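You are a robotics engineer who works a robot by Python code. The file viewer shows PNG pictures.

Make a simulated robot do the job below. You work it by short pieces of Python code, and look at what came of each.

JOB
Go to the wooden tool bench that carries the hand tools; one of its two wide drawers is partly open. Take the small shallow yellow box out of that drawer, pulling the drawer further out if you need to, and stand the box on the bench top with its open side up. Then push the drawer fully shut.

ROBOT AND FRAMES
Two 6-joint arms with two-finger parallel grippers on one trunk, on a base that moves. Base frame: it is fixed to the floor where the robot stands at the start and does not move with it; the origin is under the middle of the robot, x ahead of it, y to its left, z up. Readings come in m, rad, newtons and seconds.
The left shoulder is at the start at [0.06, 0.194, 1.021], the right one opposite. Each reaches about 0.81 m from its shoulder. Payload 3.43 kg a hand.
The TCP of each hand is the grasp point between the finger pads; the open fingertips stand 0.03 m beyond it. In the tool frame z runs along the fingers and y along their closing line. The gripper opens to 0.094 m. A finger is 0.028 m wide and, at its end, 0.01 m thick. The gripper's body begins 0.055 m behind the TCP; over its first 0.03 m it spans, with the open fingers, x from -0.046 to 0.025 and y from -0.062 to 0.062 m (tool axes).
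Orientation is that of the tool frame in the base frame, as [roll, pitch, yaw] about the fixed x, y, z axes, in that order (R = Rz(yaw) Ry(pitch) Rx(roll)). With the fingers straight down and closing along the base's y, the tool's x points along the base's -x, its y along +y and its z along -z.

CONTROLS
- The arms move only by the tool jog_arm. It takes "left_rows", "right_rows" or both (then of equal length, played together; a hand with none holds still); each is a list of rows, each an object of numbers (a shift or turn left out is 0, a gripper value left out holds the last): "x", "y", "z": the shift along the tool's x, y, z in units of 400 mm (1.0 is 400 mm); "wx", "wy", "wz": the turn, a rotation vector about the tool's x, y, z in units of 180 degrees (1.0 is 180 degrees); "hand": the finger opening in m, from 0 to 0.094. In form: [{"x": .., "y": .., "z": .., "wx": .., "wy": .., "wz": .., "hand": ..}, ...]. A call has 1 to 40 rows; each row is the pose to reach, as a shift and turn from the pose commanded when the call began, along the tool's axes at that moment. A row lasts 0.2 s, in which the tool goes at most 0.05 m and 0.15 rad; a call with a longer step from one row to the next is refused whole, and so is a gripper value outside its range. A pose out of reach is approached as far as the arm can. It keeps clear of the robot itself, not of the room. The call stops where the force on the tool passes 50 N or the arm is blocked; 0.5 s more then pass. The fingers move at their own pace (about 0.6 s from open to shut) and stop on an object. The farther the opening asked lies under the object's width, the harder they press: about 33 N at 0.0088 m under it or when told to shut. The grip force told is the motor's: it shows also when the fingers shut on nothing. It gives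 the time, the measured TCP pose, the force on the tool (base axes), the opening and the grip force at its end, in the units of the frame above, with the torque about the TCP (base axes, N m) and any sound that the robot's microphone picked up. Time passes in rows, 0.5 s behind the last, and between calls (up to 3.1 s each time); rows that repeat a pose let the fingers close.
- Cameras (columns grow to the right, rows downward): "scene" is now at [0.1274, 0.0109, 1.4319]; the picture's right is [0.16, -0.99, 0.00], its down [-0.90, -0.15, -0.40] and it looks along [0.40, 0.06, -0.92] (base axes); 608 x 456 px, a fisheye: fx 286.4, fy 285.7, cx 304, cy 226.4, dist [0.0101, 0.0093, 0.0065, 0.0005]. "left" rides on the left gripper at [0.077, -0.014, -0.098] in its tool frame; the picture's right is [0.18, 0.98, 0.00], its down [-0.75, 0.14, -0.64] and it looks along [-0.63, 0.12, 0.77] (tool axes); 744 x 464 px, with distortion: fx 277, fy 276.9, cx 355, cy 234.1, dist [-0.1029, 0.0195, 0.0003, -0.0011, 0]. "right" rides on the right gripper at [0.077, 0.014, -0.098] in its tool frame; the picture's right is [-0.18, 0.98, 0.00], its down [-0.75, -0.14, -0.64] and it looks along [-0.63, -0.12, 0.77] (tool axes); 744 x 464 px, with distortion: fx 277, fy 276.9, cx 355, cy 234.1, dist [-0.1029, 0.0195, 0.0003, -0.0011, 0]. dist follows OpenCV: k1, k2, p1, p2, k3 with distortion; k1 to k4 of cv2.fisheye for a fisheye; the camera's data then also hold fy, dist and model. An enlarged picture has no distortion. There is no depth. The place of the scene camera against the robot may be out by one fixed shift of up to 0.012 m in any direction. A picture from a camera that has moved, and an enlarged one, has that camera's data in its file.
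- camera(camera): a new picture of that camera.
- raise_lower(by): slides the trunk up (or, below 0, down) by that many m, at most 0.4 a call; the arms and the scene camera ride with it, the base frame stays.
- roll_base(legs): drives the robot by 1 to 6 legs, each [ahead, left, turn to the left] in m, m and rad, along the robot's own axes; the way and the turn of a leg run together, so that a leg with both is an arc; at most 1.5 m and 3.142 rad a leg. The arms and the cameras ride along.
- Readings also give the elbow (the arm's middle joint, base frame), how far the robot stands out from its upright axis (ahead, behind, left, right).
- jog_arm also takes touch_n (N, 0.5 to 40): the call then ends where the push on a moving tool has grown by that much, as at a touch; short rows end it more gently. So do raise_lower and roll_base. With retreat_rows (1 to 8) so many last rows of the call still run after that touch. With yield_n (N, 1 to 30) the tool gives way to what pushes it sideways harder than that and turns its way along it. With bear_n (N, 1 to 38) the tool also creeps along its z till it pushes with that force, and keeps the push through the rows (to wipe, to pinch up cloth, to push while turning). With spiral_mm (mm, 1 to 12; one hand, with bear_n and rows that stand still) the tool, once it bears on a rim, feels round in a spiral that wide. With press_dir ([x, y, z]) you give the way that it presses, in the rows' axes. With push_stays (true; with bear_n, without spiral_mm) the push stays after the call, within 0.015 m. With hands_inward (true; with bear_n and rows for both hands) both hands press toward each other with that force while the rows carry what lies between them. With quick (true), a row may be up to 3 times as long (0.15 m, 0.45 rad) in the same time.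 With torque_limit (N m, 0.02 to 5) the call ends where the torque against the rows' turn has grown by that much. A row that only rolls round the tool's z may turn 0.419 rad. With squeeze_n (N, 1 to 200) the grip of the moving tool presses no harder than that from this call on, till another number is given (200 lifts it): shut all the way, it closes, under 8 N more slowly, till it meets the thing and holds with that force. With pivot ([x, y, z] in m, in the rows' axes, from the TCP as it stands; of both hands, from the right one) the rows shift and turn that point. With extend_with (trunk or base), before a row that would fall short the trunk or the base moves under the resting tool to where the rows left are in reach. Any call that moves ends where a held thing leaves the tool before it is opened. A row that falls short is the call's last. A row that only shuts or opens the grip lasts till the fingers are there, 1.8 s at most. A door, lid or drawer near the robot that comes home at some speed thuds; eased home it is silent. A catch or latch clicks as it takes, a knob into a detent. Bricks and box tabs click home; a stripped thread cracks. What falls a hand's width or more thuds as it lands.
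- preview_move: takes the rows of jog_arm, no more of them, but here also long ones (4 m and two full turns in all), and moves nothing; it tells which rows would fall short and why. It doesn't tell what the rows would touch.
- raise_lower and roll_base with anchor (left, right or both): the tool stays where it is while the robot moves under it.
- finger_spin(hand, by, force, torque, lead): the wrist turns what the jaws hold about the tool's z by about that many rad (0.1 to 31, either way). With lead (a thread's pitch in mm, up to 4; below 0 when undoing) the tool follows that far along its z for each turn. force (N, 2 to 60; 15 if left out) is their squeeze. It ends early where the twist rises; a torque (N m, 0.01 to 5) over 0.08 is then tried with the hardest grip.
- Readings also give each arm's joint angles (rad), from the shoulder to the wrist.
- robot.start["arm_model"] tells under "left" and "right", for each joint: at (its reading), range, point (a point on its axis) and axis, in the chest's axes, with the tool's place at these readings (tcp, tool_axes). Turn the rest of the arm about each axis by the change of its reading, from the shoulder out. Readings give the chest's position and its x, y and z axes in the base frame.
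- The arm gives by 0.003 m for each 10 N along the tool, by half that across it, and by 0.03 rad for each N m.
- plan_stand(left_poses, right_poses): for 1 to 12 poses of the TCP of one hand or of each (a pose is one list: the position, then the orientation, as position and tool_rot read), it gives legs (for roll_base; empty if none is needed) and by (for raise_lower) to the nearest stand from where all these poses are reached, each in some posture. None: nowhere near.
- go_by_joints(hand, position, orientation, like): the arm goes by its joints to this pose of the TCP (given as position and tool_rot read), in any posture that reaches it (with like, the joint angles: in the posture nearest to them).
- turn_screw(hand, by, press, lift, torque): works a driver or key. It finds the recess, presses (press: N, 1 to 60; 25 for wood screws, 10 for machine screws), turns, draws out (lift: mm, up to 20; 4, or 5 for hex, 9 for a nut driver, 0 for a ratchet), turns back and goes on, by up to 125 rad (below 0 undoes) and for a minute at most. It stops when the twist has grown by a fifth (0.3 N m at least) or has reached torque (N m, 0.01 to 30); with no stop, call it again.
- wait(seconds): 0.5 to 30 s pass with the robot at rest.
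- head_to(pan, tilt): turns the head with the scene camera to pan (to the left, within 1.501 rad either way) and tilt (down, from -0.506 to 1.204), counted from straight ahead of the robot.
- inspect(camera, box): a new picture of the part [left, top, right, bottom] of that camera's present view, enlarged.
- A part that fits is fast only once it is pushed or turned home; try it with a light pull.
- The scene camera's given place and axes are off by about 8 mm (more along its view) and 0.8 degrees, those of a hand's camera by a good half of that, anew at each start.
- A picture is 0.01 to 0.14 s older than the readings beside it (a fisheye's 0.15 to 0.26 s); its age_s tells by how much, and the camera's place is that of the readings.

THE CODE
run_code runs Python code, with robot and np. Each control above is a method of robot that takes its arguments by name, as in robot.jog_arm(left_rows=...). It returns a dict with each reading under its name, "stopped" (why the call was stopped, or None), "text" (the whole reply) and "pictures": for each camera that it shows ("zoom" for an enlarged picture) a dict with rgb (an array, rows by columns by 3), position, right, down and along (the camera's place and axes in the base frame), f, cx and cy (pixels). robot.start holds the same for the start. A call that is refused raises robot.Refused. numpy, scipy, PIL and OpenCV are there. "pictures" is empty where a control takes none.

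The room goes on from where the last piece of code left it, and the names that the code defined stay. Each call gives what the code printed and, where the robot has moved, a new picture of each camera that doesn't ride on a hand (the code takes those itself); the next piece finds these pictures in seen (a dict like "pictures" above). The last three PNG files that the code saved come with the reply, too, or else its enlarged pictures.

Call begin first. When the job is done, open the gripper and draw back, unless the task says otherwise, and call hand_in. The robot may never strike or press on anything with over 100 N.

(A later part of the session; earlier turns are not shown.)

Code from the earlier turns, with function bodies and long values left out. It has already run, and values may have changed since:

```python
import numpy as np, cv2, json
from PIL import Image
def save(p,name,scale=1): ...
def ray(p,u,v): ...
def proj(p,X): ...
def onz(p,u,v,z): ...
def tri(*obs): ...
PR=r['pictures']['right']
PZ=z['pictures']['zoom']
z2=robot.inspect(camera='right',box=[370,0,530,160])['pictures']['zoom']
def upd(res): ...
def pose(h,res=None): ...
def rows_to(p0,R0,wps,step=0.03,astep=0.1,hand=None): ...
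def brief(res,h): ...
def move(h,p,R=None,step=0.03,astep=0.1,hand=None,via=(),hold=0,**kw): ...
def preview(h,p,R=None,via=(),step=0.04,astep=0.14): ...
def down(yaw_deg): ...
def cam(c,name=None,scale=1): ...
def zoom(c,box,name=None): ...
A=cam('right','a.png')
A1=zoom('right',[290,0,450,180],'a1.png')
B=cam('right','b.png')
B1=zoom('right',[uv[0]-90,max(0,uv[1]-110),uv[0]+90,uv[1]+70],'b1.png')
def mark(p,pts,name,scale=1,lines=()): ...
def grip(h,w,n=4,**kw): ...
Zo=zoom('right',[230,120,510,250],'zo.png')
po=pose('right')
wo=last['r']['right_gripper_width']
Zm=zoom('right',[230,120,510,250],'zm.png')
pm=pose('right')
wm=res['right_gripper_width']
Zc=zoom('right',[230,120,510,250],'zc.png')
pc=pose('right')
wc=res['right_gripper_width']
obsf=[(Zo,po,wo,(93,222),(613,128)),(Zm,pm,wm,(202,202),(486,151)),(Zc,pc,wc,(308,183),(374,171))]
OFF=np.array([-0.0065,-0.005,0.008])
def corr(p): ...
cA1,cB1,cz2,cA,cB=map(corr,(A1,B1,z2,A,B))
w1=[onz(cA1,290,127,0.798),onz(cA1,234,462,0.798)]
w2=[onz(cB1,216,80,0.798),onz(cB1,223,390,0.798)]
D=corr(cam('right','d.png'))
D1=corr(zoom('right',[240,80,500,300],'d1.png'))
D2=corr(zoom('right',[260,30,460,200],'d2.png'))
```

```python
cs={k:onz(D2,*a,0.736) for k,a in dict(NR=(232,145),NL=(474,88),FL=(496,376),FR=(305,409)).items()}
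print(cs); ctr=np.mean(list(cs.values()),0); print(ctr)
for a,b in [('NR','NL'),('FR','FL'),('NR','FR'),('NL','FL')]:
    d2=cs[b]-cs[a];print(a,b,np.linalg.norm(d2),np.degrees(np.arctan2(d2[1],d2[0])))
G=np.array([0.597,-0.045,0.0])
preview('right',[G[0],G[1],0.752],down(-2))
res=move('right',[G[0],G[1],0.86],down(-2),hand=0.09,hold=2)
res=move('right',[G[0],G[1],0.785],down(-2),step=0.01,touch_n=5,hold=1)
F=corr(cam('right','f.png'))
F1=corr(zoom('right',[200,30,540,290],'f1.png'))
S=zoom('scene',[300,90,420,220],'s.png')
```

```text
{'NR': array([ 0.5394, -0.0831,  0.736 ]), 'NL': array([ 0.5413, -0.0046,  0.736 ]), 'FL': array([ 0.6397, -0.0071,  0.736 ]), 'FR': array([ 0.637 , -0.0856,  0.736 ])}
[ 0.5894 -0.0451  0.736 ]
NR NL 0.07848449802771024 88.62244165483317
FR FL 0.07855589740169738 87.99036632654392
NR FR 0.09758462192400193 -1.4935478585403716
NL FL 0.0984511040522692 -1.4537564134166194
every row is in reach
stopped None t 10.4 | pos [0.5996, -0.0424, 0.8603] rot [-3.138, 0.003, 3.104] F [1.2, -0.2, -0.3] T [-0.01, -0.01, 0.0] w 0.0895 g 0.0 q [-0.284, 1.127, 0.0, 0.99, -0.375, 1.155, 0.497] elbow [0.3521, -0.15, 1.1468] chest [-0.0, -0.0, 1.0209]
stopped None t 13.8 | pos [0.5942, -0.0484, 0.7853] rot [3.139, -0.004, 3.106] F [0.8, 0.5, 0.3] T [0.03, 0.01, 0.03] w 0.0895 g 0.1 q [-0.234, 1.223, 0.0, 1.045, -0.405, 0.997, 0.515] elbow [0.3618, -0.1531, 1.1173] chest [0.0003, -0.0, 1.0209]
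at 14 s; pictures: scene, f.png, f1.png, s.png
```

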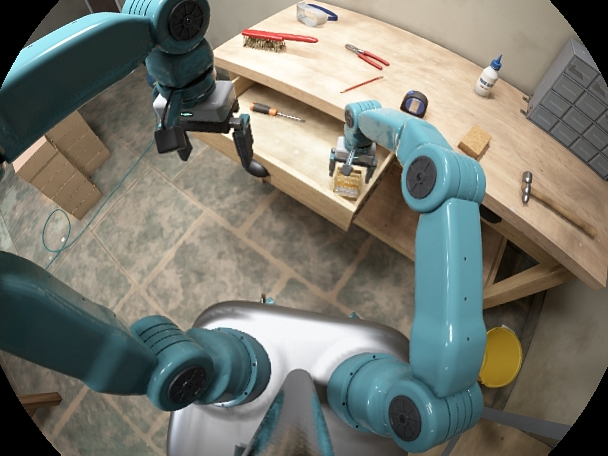

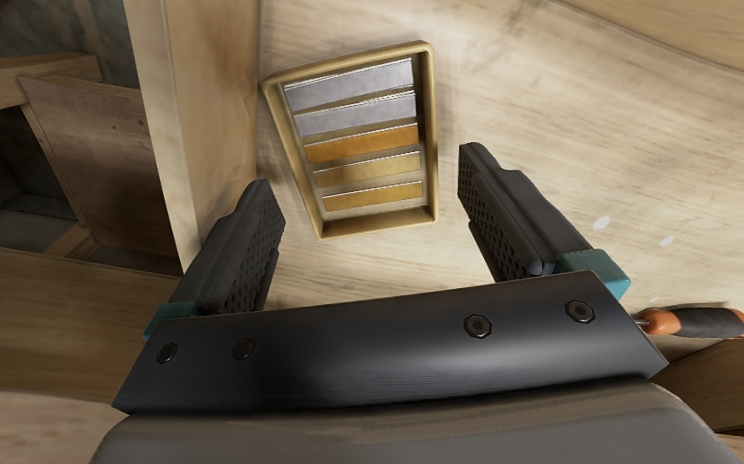

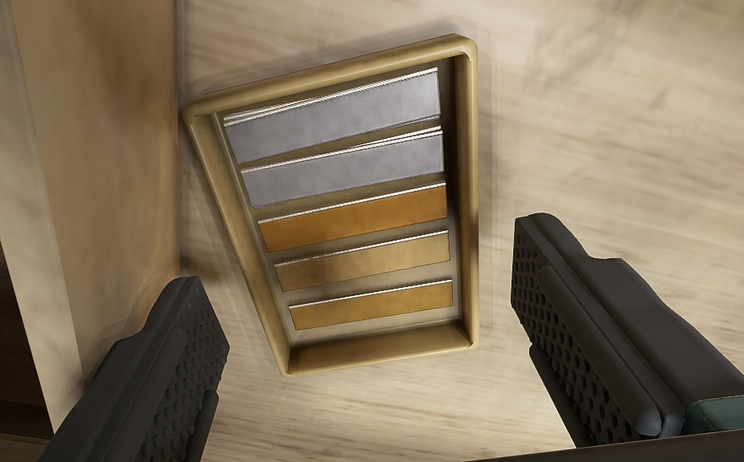

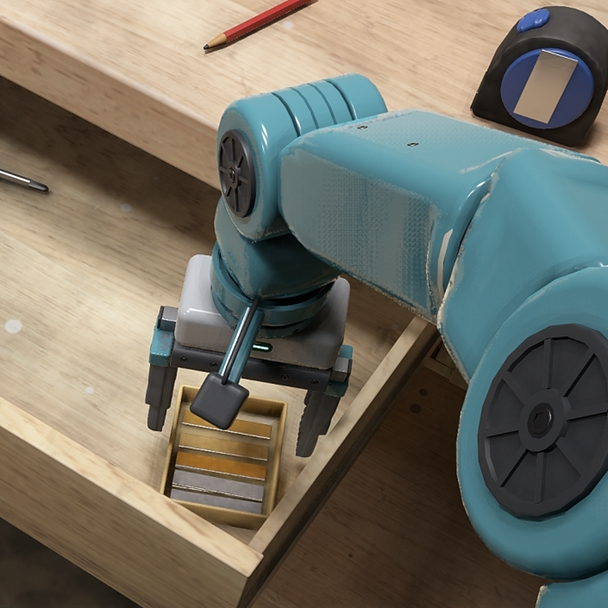

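```python
p0,R0=pose('right')
for zz in(0.733,0.736,0.739):
    cs={k:onz(F1,*a,zz) for k,a in dict(NR=(182,109),NL=(478,40),FL=(479,349),FR=(281,377)).items()}
    ctr=np.mean(list(cs.values()),0); print(zz,ctr,ctr-p0,[ (round(np.linalg.norm(cs[b]-cs[a]),4)) for a,b in [('NR','NL'),('FR','FL'),('NR','FR'),('NL','FL')]])
res=upd(robot.wait(seconds=0.5));brief(res,'right')
```

```text
0.733 [ 0.5916 -0.0462  0.733 ] [-0.0026  0.0022 -0.0523] [np.float64(0.0813), np.float64(0.0821), np.float64(0.1014), np.float64(0.1025)]
0.736 [ 0.5902 -0.046   0.736 ] [-0.004   0.0024 -0.0493] [np.float64(0.0796), np.float64(0.0804), np.float64(0.0993), np.float64(0.1004)]
0.739 [ 0.5887 -0.0458  0.739 ] [-0.0055  0.0026 -0.0463] [np.float64(0.0779), np.float64(0.0787), np.float64(0.0971), np.float64(0.0982)]
stopped None t 14.4 | pos [0.5942, -0.0484, 0.7854] rot [3.139, -0.004, 3.106] F [0.3, -0.3, 0.0] T [-0.01, -0.03, -0.02] w 0.0895 g 0.1 q [-0.234, 1.223, 0.0, 1.045, -0.405, 0.997, 0.515] elbow [0.3618, -0.1531, 1.1173] chest [0.0002, 0.0001, 1.0209]
at 14 s; pictures: scene
```

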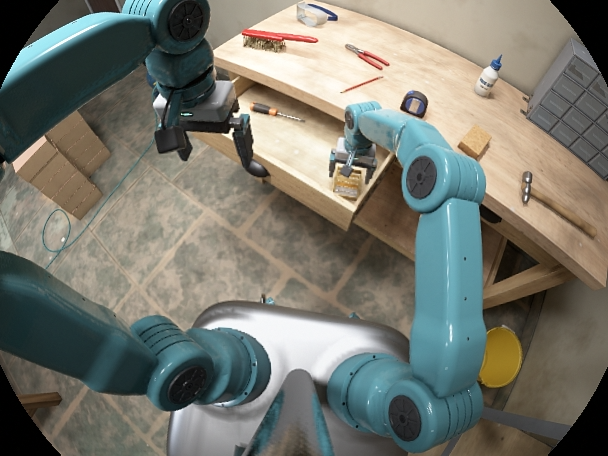

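```python
def rel(h,d,step=0.01,hand=None,hold=0,**kw):
    p0,R0=pose(h); return move(h,p0+np.array(d,float),R0,step=step,hand=hand,hold=hold,**kw)
res=rel('right',[0.001,0.002,-0.008],hold=2,touch_n=4)
res=rel('right',[0,0,-0.016],step=0.004,hold=1,touch_n=3)
F=corr(cam('right','f.png'))
F1=corr(zoom('right',[200,30,540,290],'f1.png'))
S=zoom('scene',[315,135,395,215],'s.png')
```

```text
stopped None t 15.2 | pos [0.5958, -0.0454, 0.7778] rot [3.139, -0.004, 3.106] F [-0.3, -0.1, 0.2] T [0.0, -0.03, -0.01] w 0.0895 g 0.1 q [-0.23, 1.25, 0.0, 1.023, -0.407, 0.995, 0.513] elbow [0.3664, -0.1499, 1.1095] chest [0.0003, 0.0001, 1.0209]
stopped None t 16.6 | pos [0.5956, -0.044, 0.7615] rot [3.139, -0.004, 3.106] F [0.7, 0.3, 0.2] T [-0.01, 0.01, 0.02] w 0.0895 g 0.1 q [-0.222, 1.281, 0.0, 1.011, -0.414, 0.97, 0.517] elbow [0.3654, -0.1516, 1.1016] chest [0.0002, 0.0001, 1.0209]
at 17 s; pictures: scene, f.png, f1.png, s.png
```

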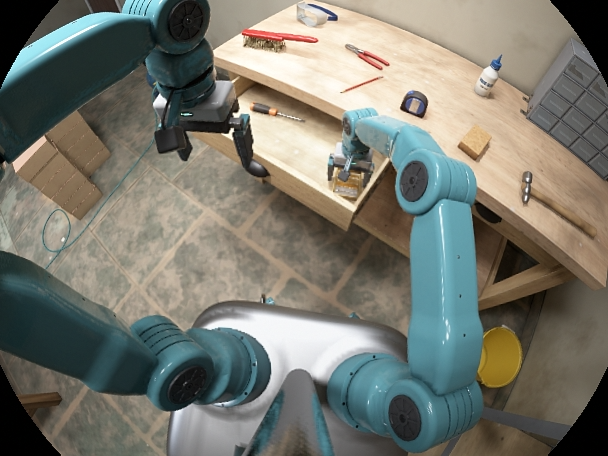

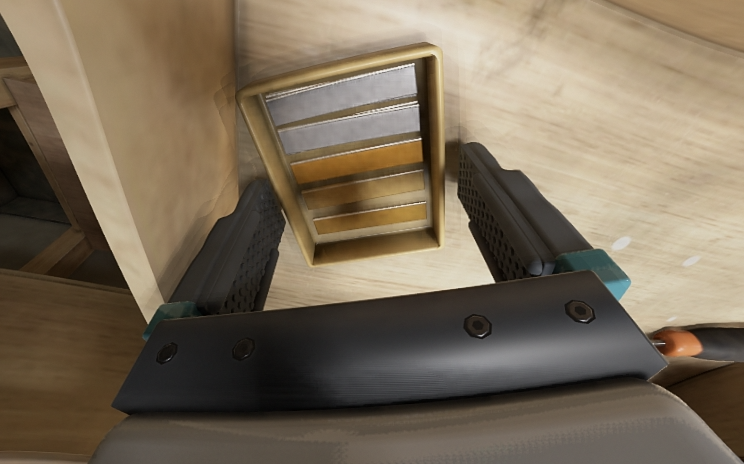

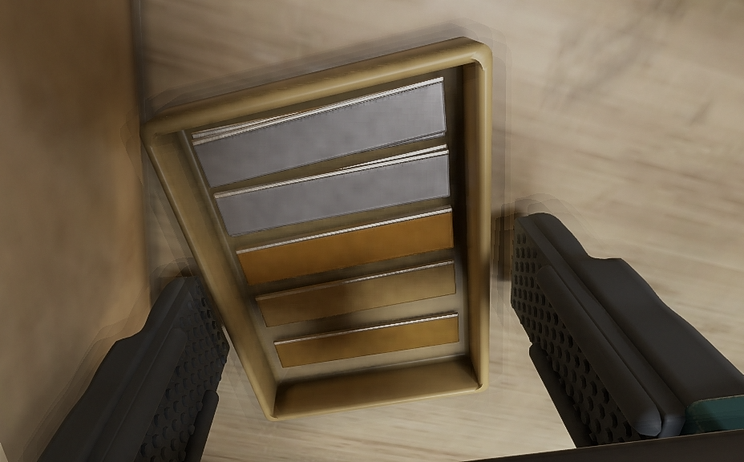

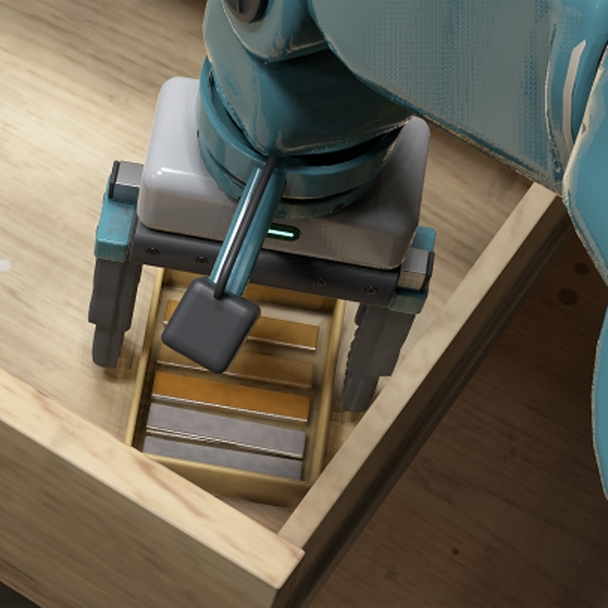

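```python
res=rel('right',[0,-0.001,-0.016],step=0.0015,hold=1,touch_n=3)
F1=corr(zoom('right',[200,30,540,290],'f1.png'))
```

```text
stopped stopped in row 10 (right hand): the force on the tool changed by as much as was asked; the commanded pose now lies on the row's line, as far along as the tool got t 19.2 | pos [0.5962, -0.0462, 0.7527] rot [3.139, -0.004, 3.106] F [0.1, -0.3, 0.2] T [-0.01, -0.01, 0.0] w 0.0895 g 0.0 q [-0.215, 1.302, 0.0, 1.002, -0.419, 0.958, 0.517] elbow [0.3699, -0.1492, 1.0939] chest [-0.0, 0.0001, 1.0209]
at 19 s; pictures: scene, f1.png
```

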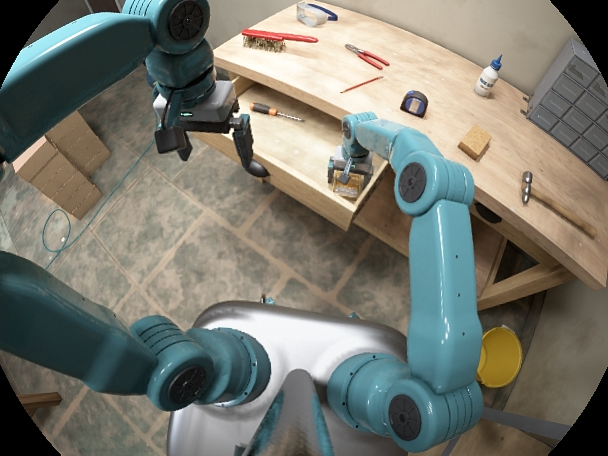

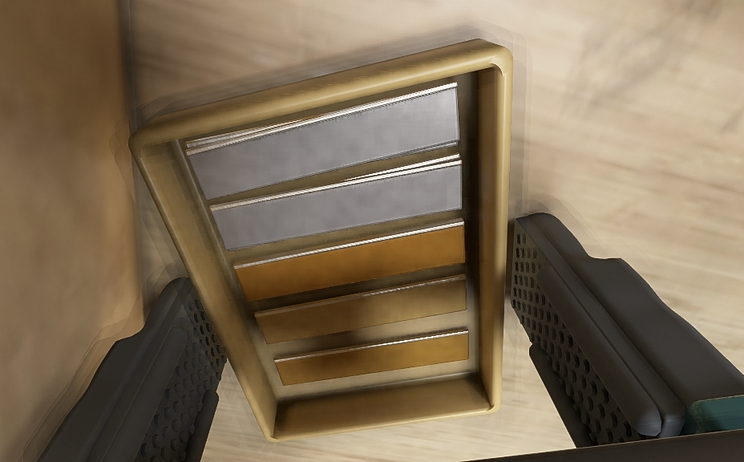

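```python
res=rel('right',[0,0,0.0015],hold=1)
res=grip('right',0.0,n=8,squeeze_n=14)
pg=pose('right')
F1=corr(zoom('right',[200,30,540,290],'f1.png'))
S=zoom('scene',[315,135,395,215],'s.png')
```

```text
stopped None t 19.6 | pos [0.5967, -0.0458, 0.7523] rot [3.141, -0.003, 3.103] F [0.1, 0.2, 0.2] T [0.0, -0.02, 0.0] w 0.0895 g 0.0 q [-0.215, 1.299, 0.0, 1.005, -0.419, 0.958, 0.517] elbow [0.3681, -0.1504, 1.0911] chest [0.0003, 0.0001, 1.0209]
stopped None t 22.0 | pos [0.5967, -0.0458, 0.7524] rot [3.14, -0.003, 3.105] F [-0.4, -0.8, 0.0] T [0.0, -0.01, 0.01] w 0.0777 g 11.2 q [-0.215, 1.299, 0.0, 1.005, -0.419, 0.958, 0.517] elbow [0.3681, -0.1504, 1.0911] chest [0.0003, 0.0001, 1.0209]
at 22 s; pictures: scene, f1.png, s.png
```

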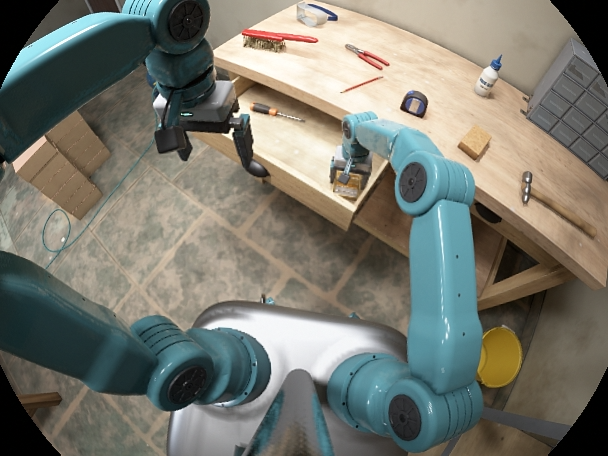

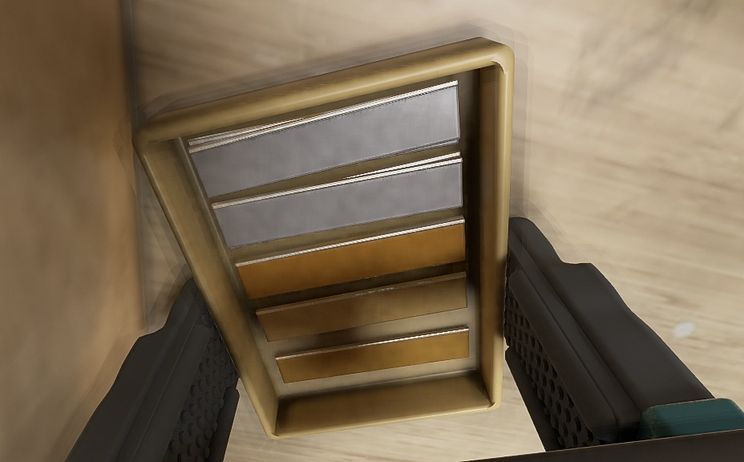

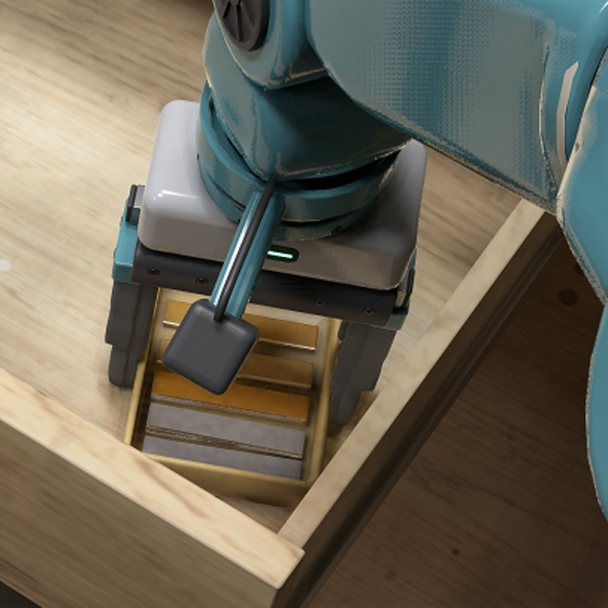

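```python
res=rel('right',[0,0.004,0.02],step=0.004,hold=3,touch_n=8)
F2=corr(zoom('right',[200,30,540,290],'f1.png'))
S=zoom('scene',[315,135,395,215],'s.png')
```

```text
stopped None t 24.0 | pos [0.5975, -0.0419, 0.7714] rot [3.14, -0.003, 3.105] F [-1.4, 0.1, -1.4] T [0.01, -0.01, 0.04] w 0.0777 g 12.1 q [-0.234, 1.267, 0.0, 1.007, -0.407, 0.991, 0.518] elbow [0.3636, -0.1449, 1.1046] chest [0.0003, 0.0001, 1.0209]
at 24 s; pictures: scene, f1.png, s.png
```

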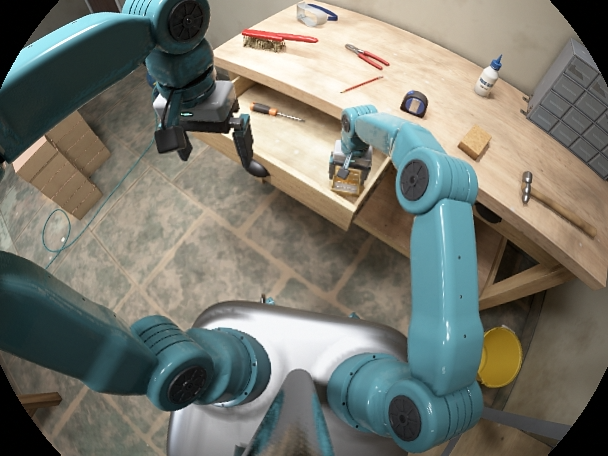

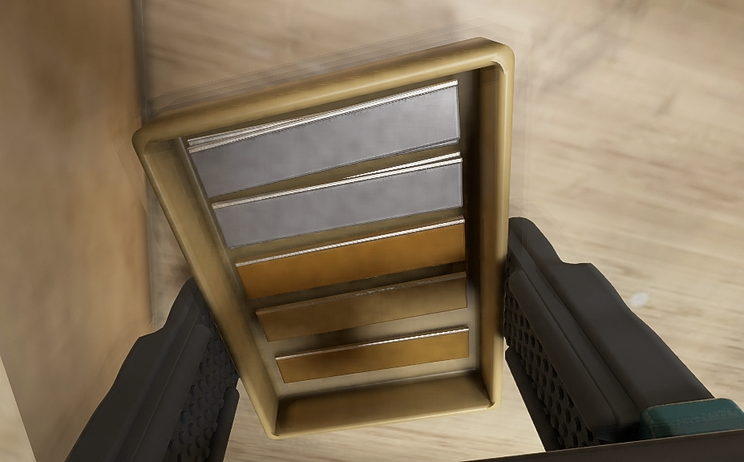

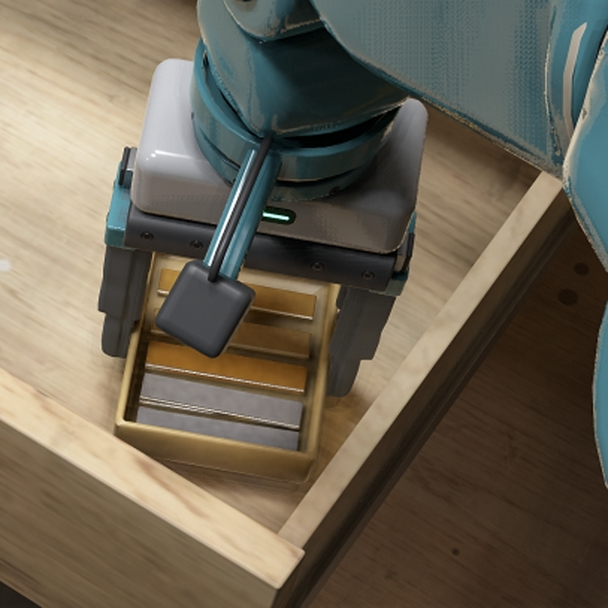

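```python
res=move('right',[0.59,-0.03,0.98],down(-2),step=0.012,via=[([0.595,-0.032,0.80],down(-2))],hold=2)
H=corr(cam('right','f.png'))
S=zoom('scene',[220,0,540,200],'s.png')
```

```text
stopped None t 28.3 | pos [0.5885, -0.0292, 0.9806] rot [3.14, -0.003, 3.105] F [0.0, 0.0, 0.3] T [0.01, 0.01, 0.0] w 0.0777 g 12.0 q [-0.379, 1.012, 0.0, 0.826, -0.325, 1.445, 0.48] elbow [0.3276, -0.1408, 1.1931] chest [0.0004, 0.0001, 1.0209]
at 28 s; pictures: scene, f.png, s.png
```

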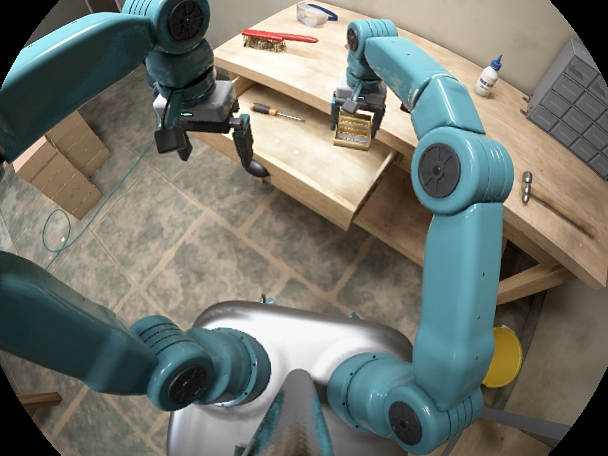

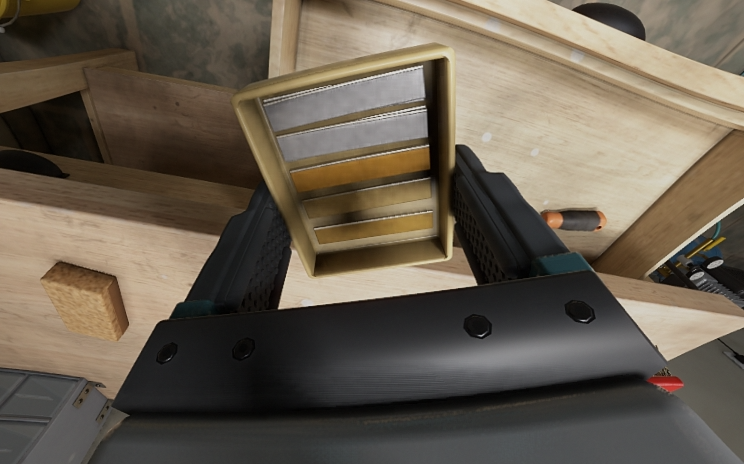

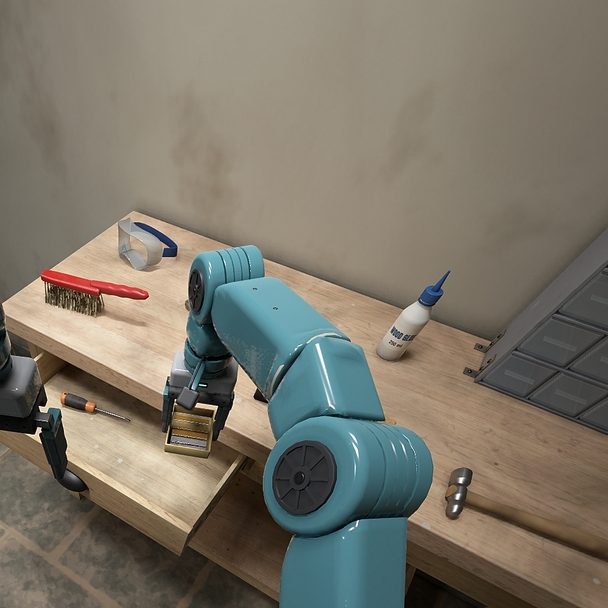

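```python
cPR=corr(PR)
print('dot',tri((cPR,433,216),(cA,342,265)), tri((PZ,404,319),(cPR,433,216)))
print('sponge bottom',tri((cA,137,328),(cB,101,361),(H,120,342)))
print('sponge top',tri((cA,169,276),(cB,100,307),(H,116,277),(D,86,348)))
print('hammer',tri((cPR,85,174),(robot.start['pictures']['scene'],528,203)))
def topmap(p,z,x0,x1,y0,y1,res=0.001):
    xs=np.arange(x1,x0,-res);ys=np.arange(y1,y0,-res)
    X,Y=np.meshgrid(xs,ys,indexing='ij');P=np.stack([X.ravel(),Y.ravel(),np.full(X.size,z)],1)
    uv=proj(p,P).reshape(len(xs),len(ys),2).astype(np.float32)
    im=cv2.remap(p['rgb'],uv[...,0],uv[...,1],cv2.INTER_CUBIC)
    for x in np.arange(np.ceil(x0*10)/10,x1,0.1):
        r_=int((x1-x)/res);cv2.line(im,(0,r_),(im.shape[1],r_),(0,0,255),1);cv2.putText(im,'%.1f'%x,(2,r_-2),0,0.45,(0,0,255),1)
    for y in np.arange(np.ceil(y0*10)/10,y1,0.1):
        c_=int((y1-y)/res);cv2.line(im,(c_,0),(c_,im.shape[0]),(0,0,255),1);cv2.putText(im,'%.1f'%y,(c_+2,12),0,0.45,(0,0,255),1)
    return im
Image.fromarray(topmap(PZ,0.86,0.55,1.25,-0.4,0.55)).save('m.png')
Image.fromarray(topmap(cPR,0.86,0.45,1.15,-0.6,0.35)).save('m2.png')
Image.fromarray(topmap(cA,0.86,0.45,1.15,-0.6,0.35)).save('m3.png')
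```

```text
dot (array([ 0.6937, -0.1004,  0.879 ]), [0.0005, 0.0005]) (array([ 0.6937, -0.1004,  0.8789]), [0.0005, 0.0005])
sponge bottom (array([ 0.8515, -0.5338,  0.8468]), [0.0186, 0.0136, 0.0089])
sponge top (array([ 0.675 , -0.3275,  0.8804]), [0.001, 0.001, 0.0007, 0.001])
hammer (array([ 0.548 , -0.565 ,  0.8588]), [0.0045, 0.0045])
at 28 s; pictures: m.png, m2.png, m3.png
```

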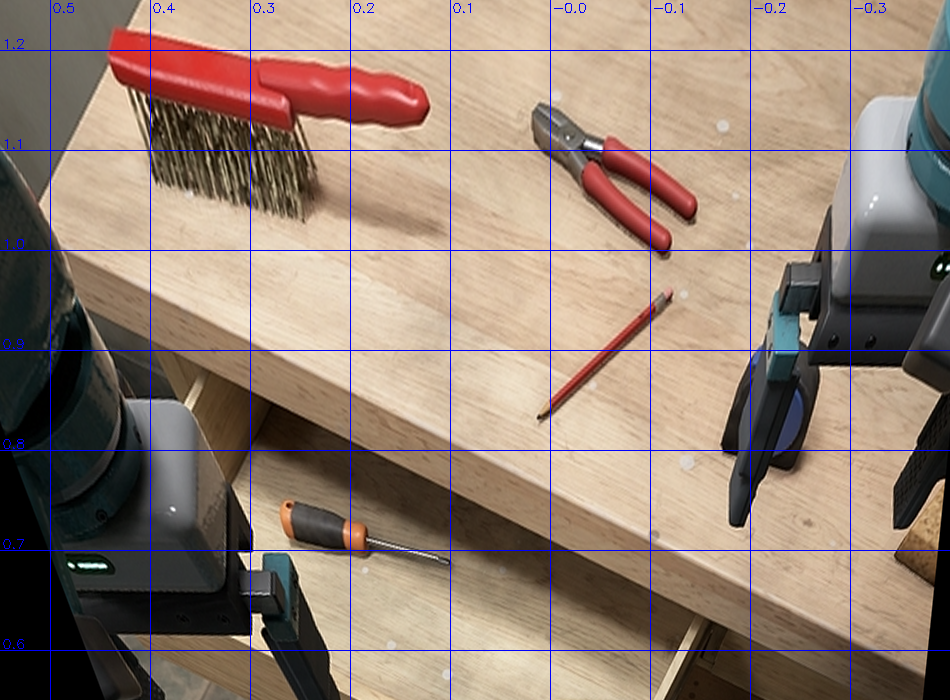

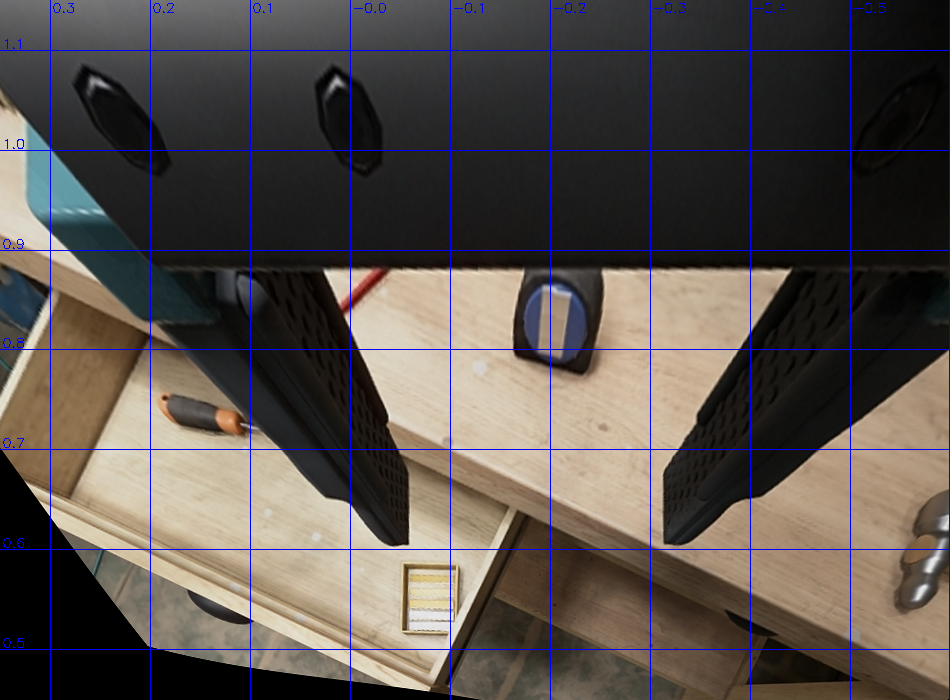

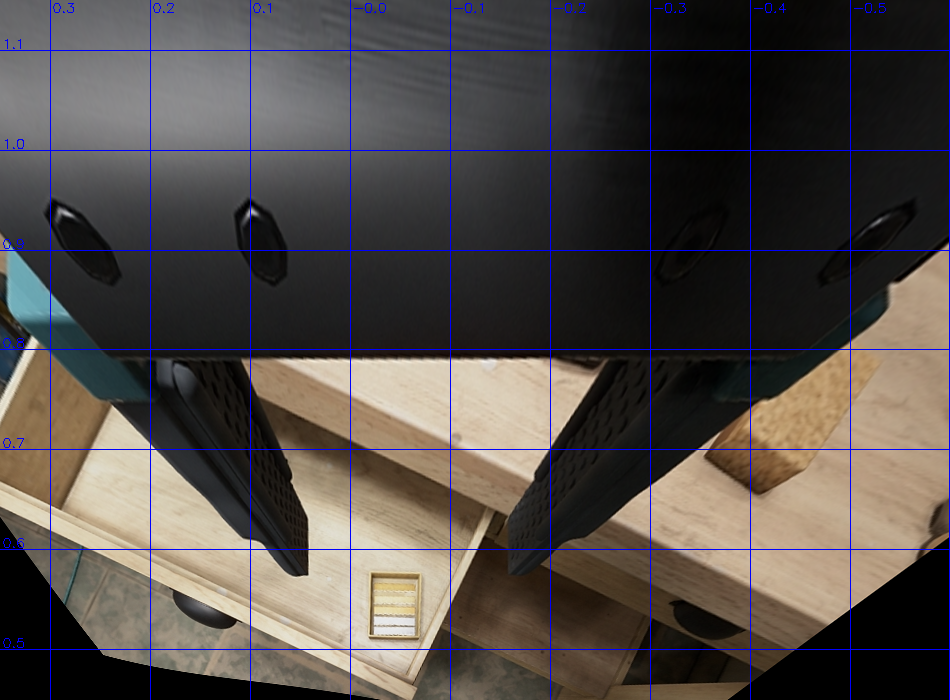

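```python
res=upd(robot.head_to(pan=0.9,tilt=1.1))
P=cam('scene','sc.png',1.5)
Image.fromarray(topmap(P,0.0,-0.4,1.4,-0.4,1.6,res=0.002)).save('m.png')
n_=np.array([np.cos(np.radians(25)),-np.sin(np.radians(25)),0]);t_=np.array([np.sin(np.radians(25)),np.cos(np.radians(25)),0])
Bp=0.765*n_+0.465*t_; print(Bp)
print(robot.plan_stand(right_poses=[[float(Bp[0]),float(Bp[1]),0.91,3.1416,0,3.1416-0.436],[float(Bp[0]),float(Bp[1]),0.99,3.1416,0,3.1416-0.436]])['text'])
```

```text
[0.8898 0.0981 0.    ]
legs: [[0.375, 0.3, 0.0]]
by: 0.1
at 30 s; pictures: scene, sc.png, m.png
```

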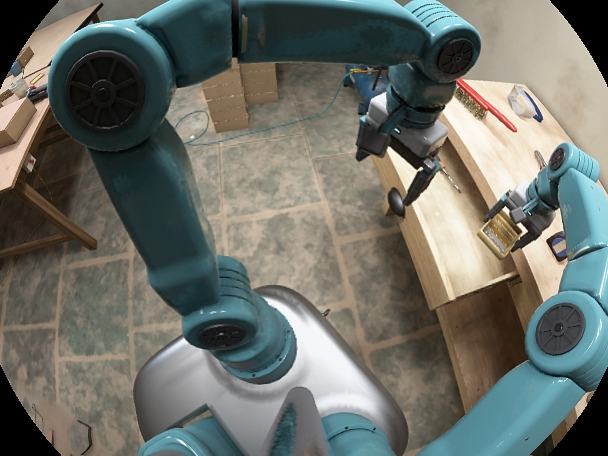

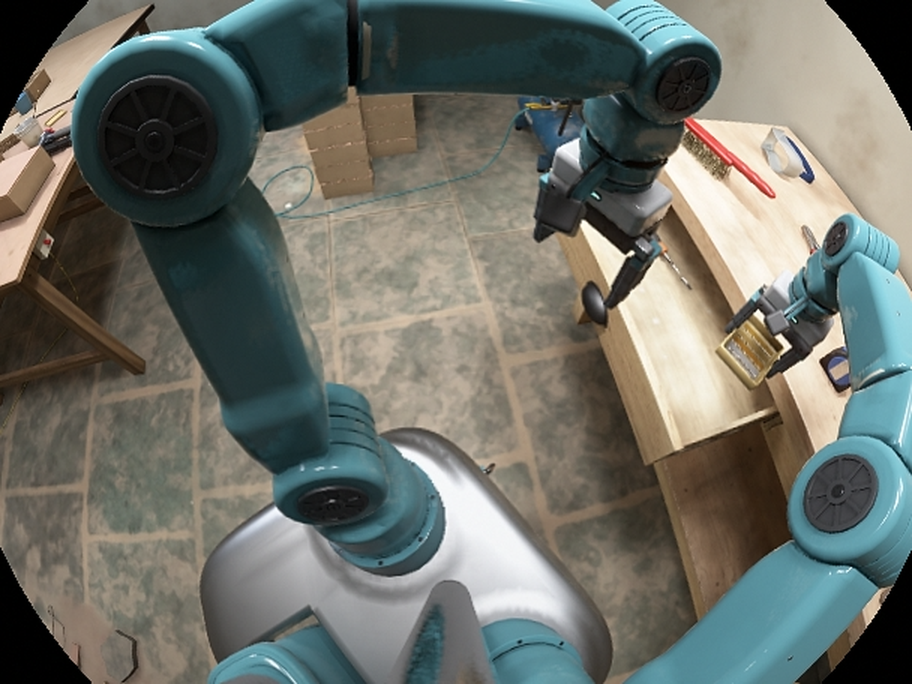

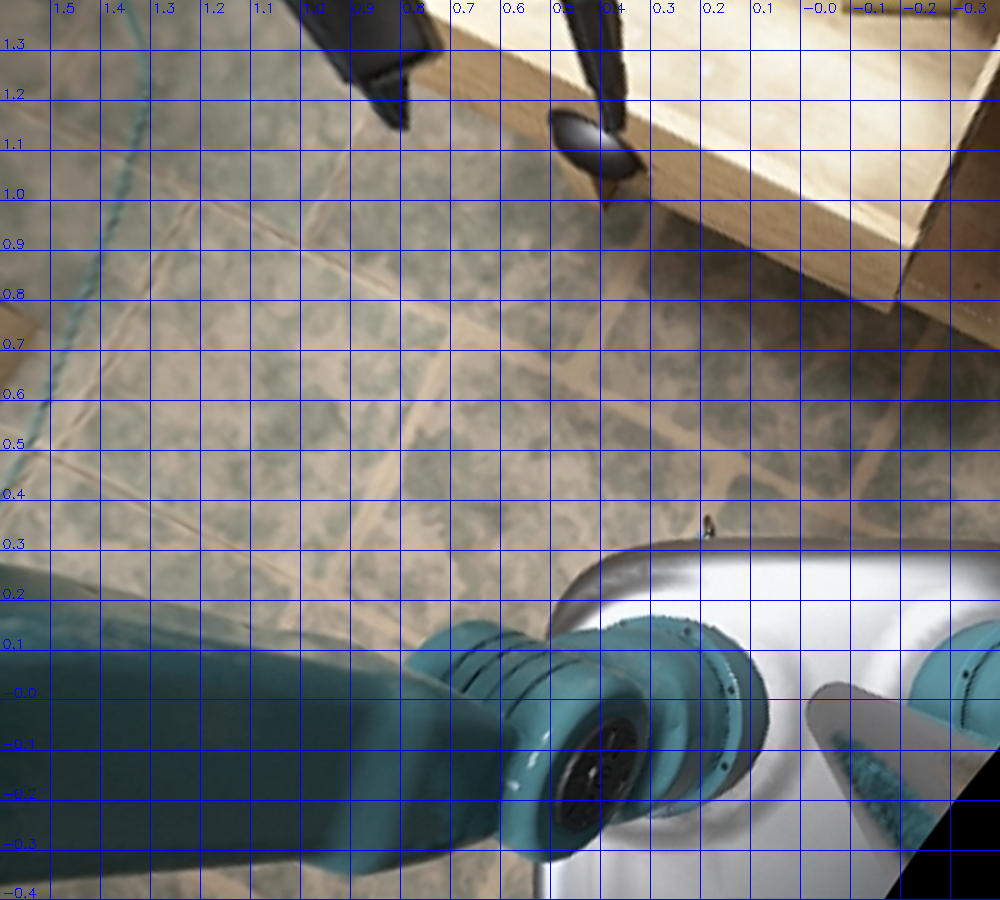

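```python
res=upd(robot.head_to(pan=0.0,tilt=1.1))
res=rel('right',[-0.03,0,0.04],step=0.012,hold=1)
res=upd(robot.roll_base(legs=[[0.12,0.2,0.0],[0,0,-0.436],[0.125,0.22,0]]));print(res['text'])
H=corr(cam('right','f.png'))
```

```text
stopped None t 33.0 | pos [0.5591, -0.0301, 1.0203] rot [3.14, -0.003, 3.105] F [0.2, -0.6, -0.8] T [-0.02, -0.02, -0.02] w 0.0777 g 12.4 q [-0.422, 0.874, 0.0, 0.97, -0.318, 1.454, 0.522] elbow [0.3036, -0.1518, 1.2281] chest [0.0005, 0.0002, 1.0209]
time_s: 42.9
left_position: [0.7444, 0.3566, 1.1103]
left_tool_rot: [-3.141, 0.0, 2.703]
left_contact_force: [0.4, -1.0, 0.0]
left_ft_torque: [-0.03, 0.03, 0.0]
left_gripper_width: 0.0941
left_grip_force: 0.0
left_joint angles: [-0.342, 0.054, 0.0, 1.798, -0.333, 1.421, 0.414]
left_elbow: [0.5515, 0.5645, 1.3233]
right_position: [0.8223, 0.0875, 1.0209]
right_tool_rot: [-3.136, 0.0, 2.667]
right_contact_force: [0.1, 0.0, -0.2]
right_ft_torque: [0.02, 0.03, 0.0]
right_gripper_width: 0.0777
right_grip_force: 11.6
right_joint angles: [-0.426, 0.874, 0.0, 0.969, -0.325, 1.457, 0.525]
right_elbow: [0.5426, 0.0859, 1.2266]
trunk travel left (down, up): [-0.45, 0.14]
robot x, y, heading: [0.3275, 0.3536, -0.438]
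stands out: [0.607, 0.306, 0.355, 0.355]
chest position: [0.3289, 0.351, 1.0222]
chest axes: [[0.9057, -0.4239, 0.0], [0.4239, 0.9057, 0.0002], [-0.0001, -0.0002, 1.0]]
head pan, tilt: [0.002, 1.1]
at 43 s; pictures: scene, f.png
```

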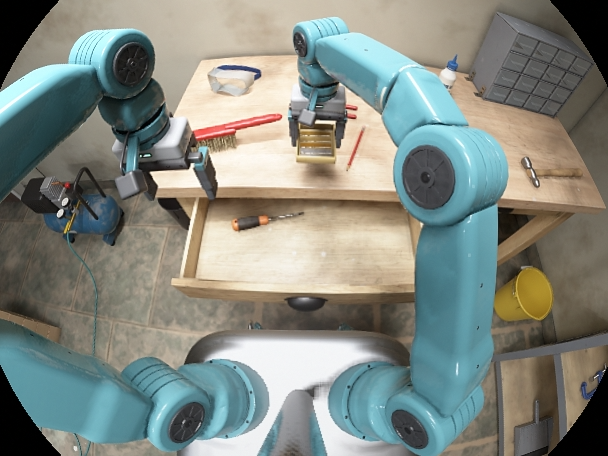

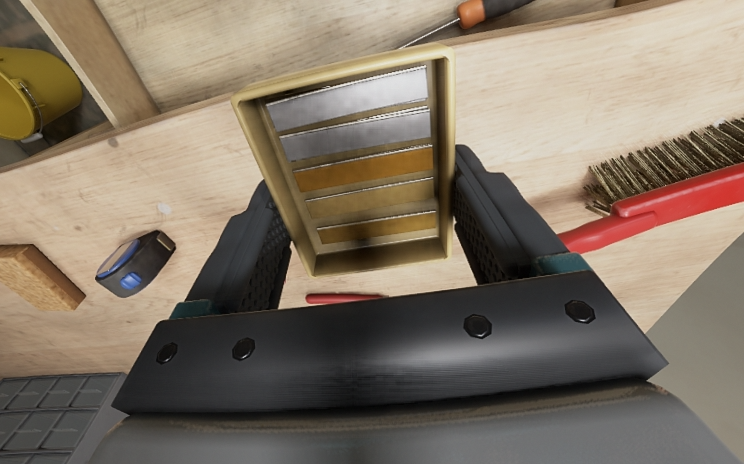

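```python
P=cam('scene')
S=zoom('scene',[190,60,420,250])
def rect(c,hn,ht,z): 
    return [np.array([c[0],c[1],z])+a*hn*n_+b*ht*t_ for a,b in[(-1,-1),(-1,1),(1,1),(1,-1),(-1,-1)]]
Bp=0.755*n_+0.46*t_
mark(S,[],'s.png',1.4,[rect(Bp,0.049,0.039,0.879),rect(Bp+0.007*n_,0.014,0.062,0.879)])
Image.fromarray(topmap(S,0.879,0.6,1.2,-0.25,0.5)).save('m.png')
p0,R0=pose('right');print(p0@n_,p0@t_)
Tp=Bp+0.007*n_
preview('right',[Tp[0],Tp[1],0.905],down(-25),via=[([Tp[0],Tp[1],0.97],down(-25))])
```

```text
0.708277795377926 0.42682092799508403
every row is in reach
at 43 s; pictures: scene, s.png, m.png
```

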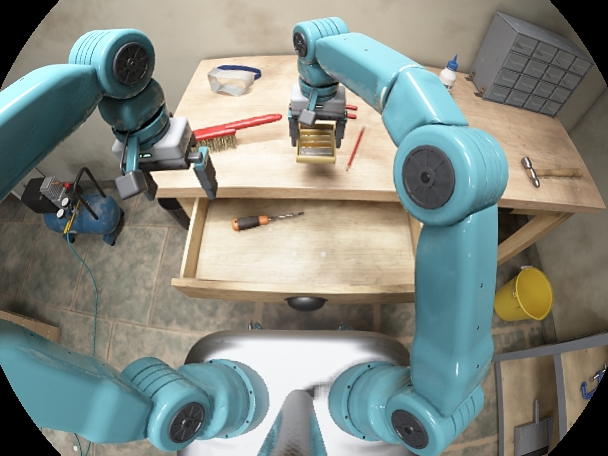

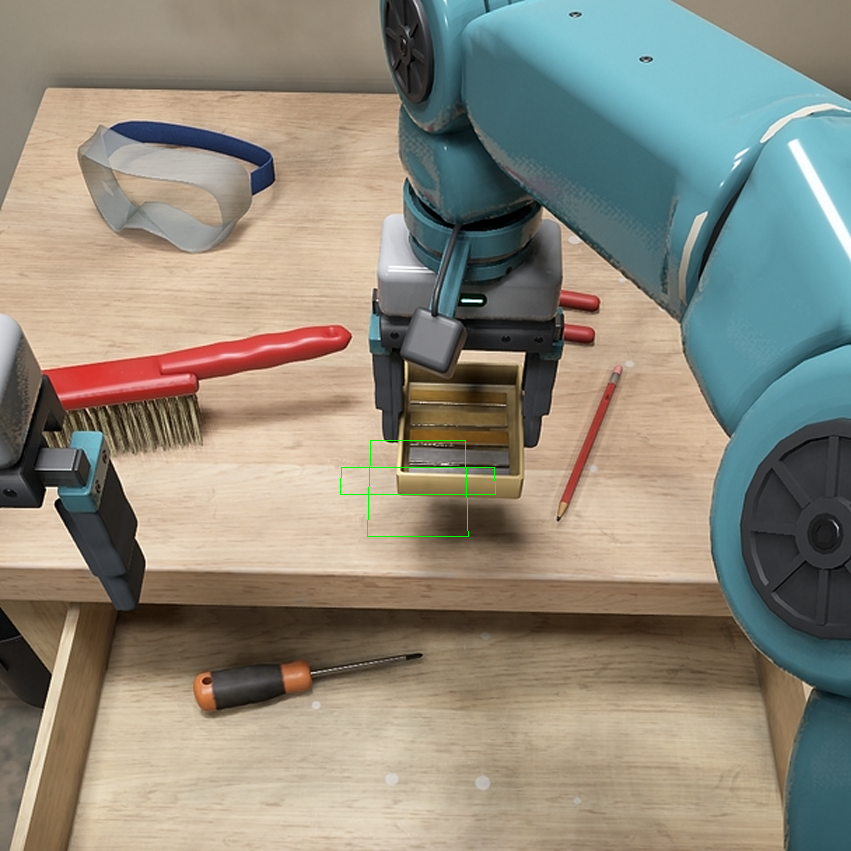

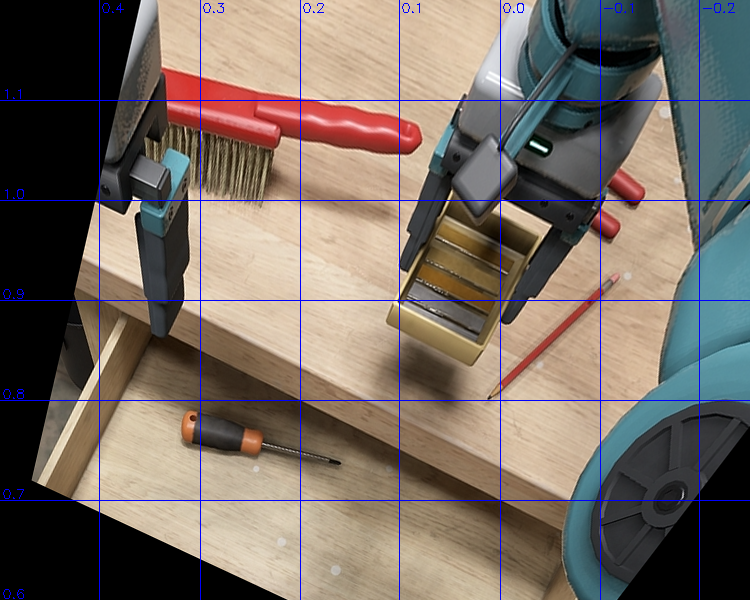

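```python
Tp=0.765*n_+0.447*t_
res=move('right',[Tp[0],Tp[1],0.935],down(-25),step=0.012,via=[([Tp[0],Tp[1],1.0],down(-25))],hold=3,touch_n=6)
S=zoom('scene',[240,70,390,220],'s.png')
H=corr(cam('right','f.png'))
```

```text
stopped None t 45.5 | pos [0.8709, 0.0822, 1.0035] rot [-3.14, 0.001, 2.702] F [0.8, -0.9, -1.2] T [-0.02, -0.01, -0.02] w 0.0777 g 11.5 q [-0.407, 1.265, 0.0, 0.25, -0.328, 1.759, 0.368] elbow [0.6013, 0.1134, 1.1216] chest [0.3293, 0.3506, 1.0218]
   >> right hand out of reach, approached as far as the arm can: row 6 (row 6: the arm is stretched; short by 0.012 m and 0.0 rad)
at 45 s; pictures: scene, s.png, f.png
```

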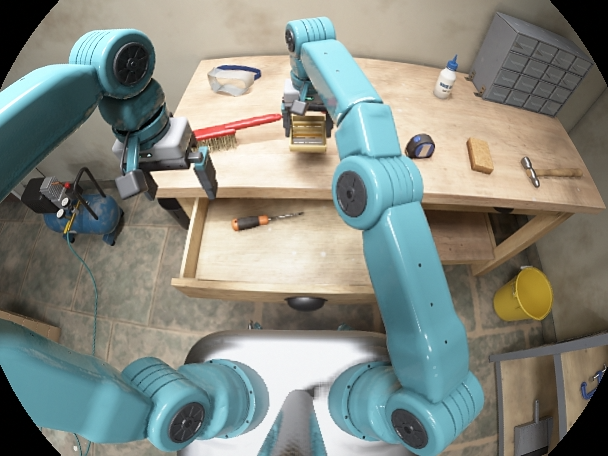

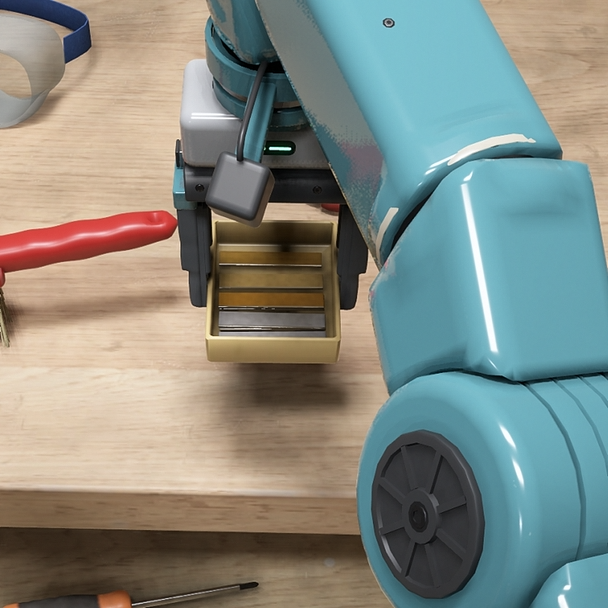

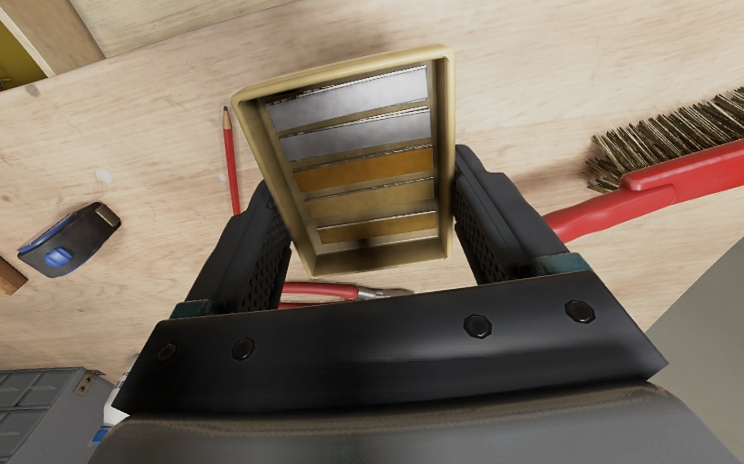

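```python
res=rel('right',-0.02*n_+np.array([0,0,-0.01]),step=0.008,hold=1)
res=upd(robot.roll_base(legs=[[0.025,0,0]]));brief(res,'right');print(res['robot x, y, heading'])
preview('right',[Tp[0],Tp[1],0.905],down(-25),via=[([Tp[0],Tp[1],0.97],down(-25))])
res=move('right',[Tp[0],Tp[1],0.932],down(-25),step=0.008,via=[([Tp[0],Tp[1],0.97],down(-25))],hold=3,touch_n=6)
S=zoom('scene',[240,70,390,220],'s.png')
H=corr(cam('right','f.png'))
```

```text
stopped None t 46.7 | pos [0.8527, 0.0922, 0.9935] rot [-3.138, -0.001, 2.702] F [-0.5, -0.3, -0.9] T [-0.03, 0.02, -0.03] w 0.0777 g 12.0 q [-0.415, 1.028, 0.0, 0.777, -0.323, 1.491, 0.469] elbow [0.5702, 0.0982, 1.1874] chest [0.3297, 0.3507, 1.0217]
stopped None t 48.0 | pos [0.8767, 0.0797, 0.994] rot [-3.138, -0.001, 2.702] F [0.5, 0.7, -1.0] T [-0.01, -0.01, -0.02] w 0.0777 g 12.0 q [-0.415, 1.028, 0.0, 0.775, -0.323, 1.491, 0.469] elbow [0.5941, 0.0808, 1.1879] chest [0.3533, 0.339, 1.0221]
[0.3536, 0.3424, -0.441]
every row is in reach
stopped None t 51.3 | pos [0.8832, 0.0816, 0.9318] rot [-3.138, -0.001, 2.702] F [-0.3, 0.9, 0.2] T [0.02, 0.01, 0.01] w 0.0777 g 11.7 q [-0.386, 1.077, 0.0, 0.888, -0.337, 1.326, 0.494] elbow [0.604, 0.0806, 1.1743] chest [0.353, 0.3393, 1.0221]
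at 51 s; pictures: scene, s.png, f.png
```

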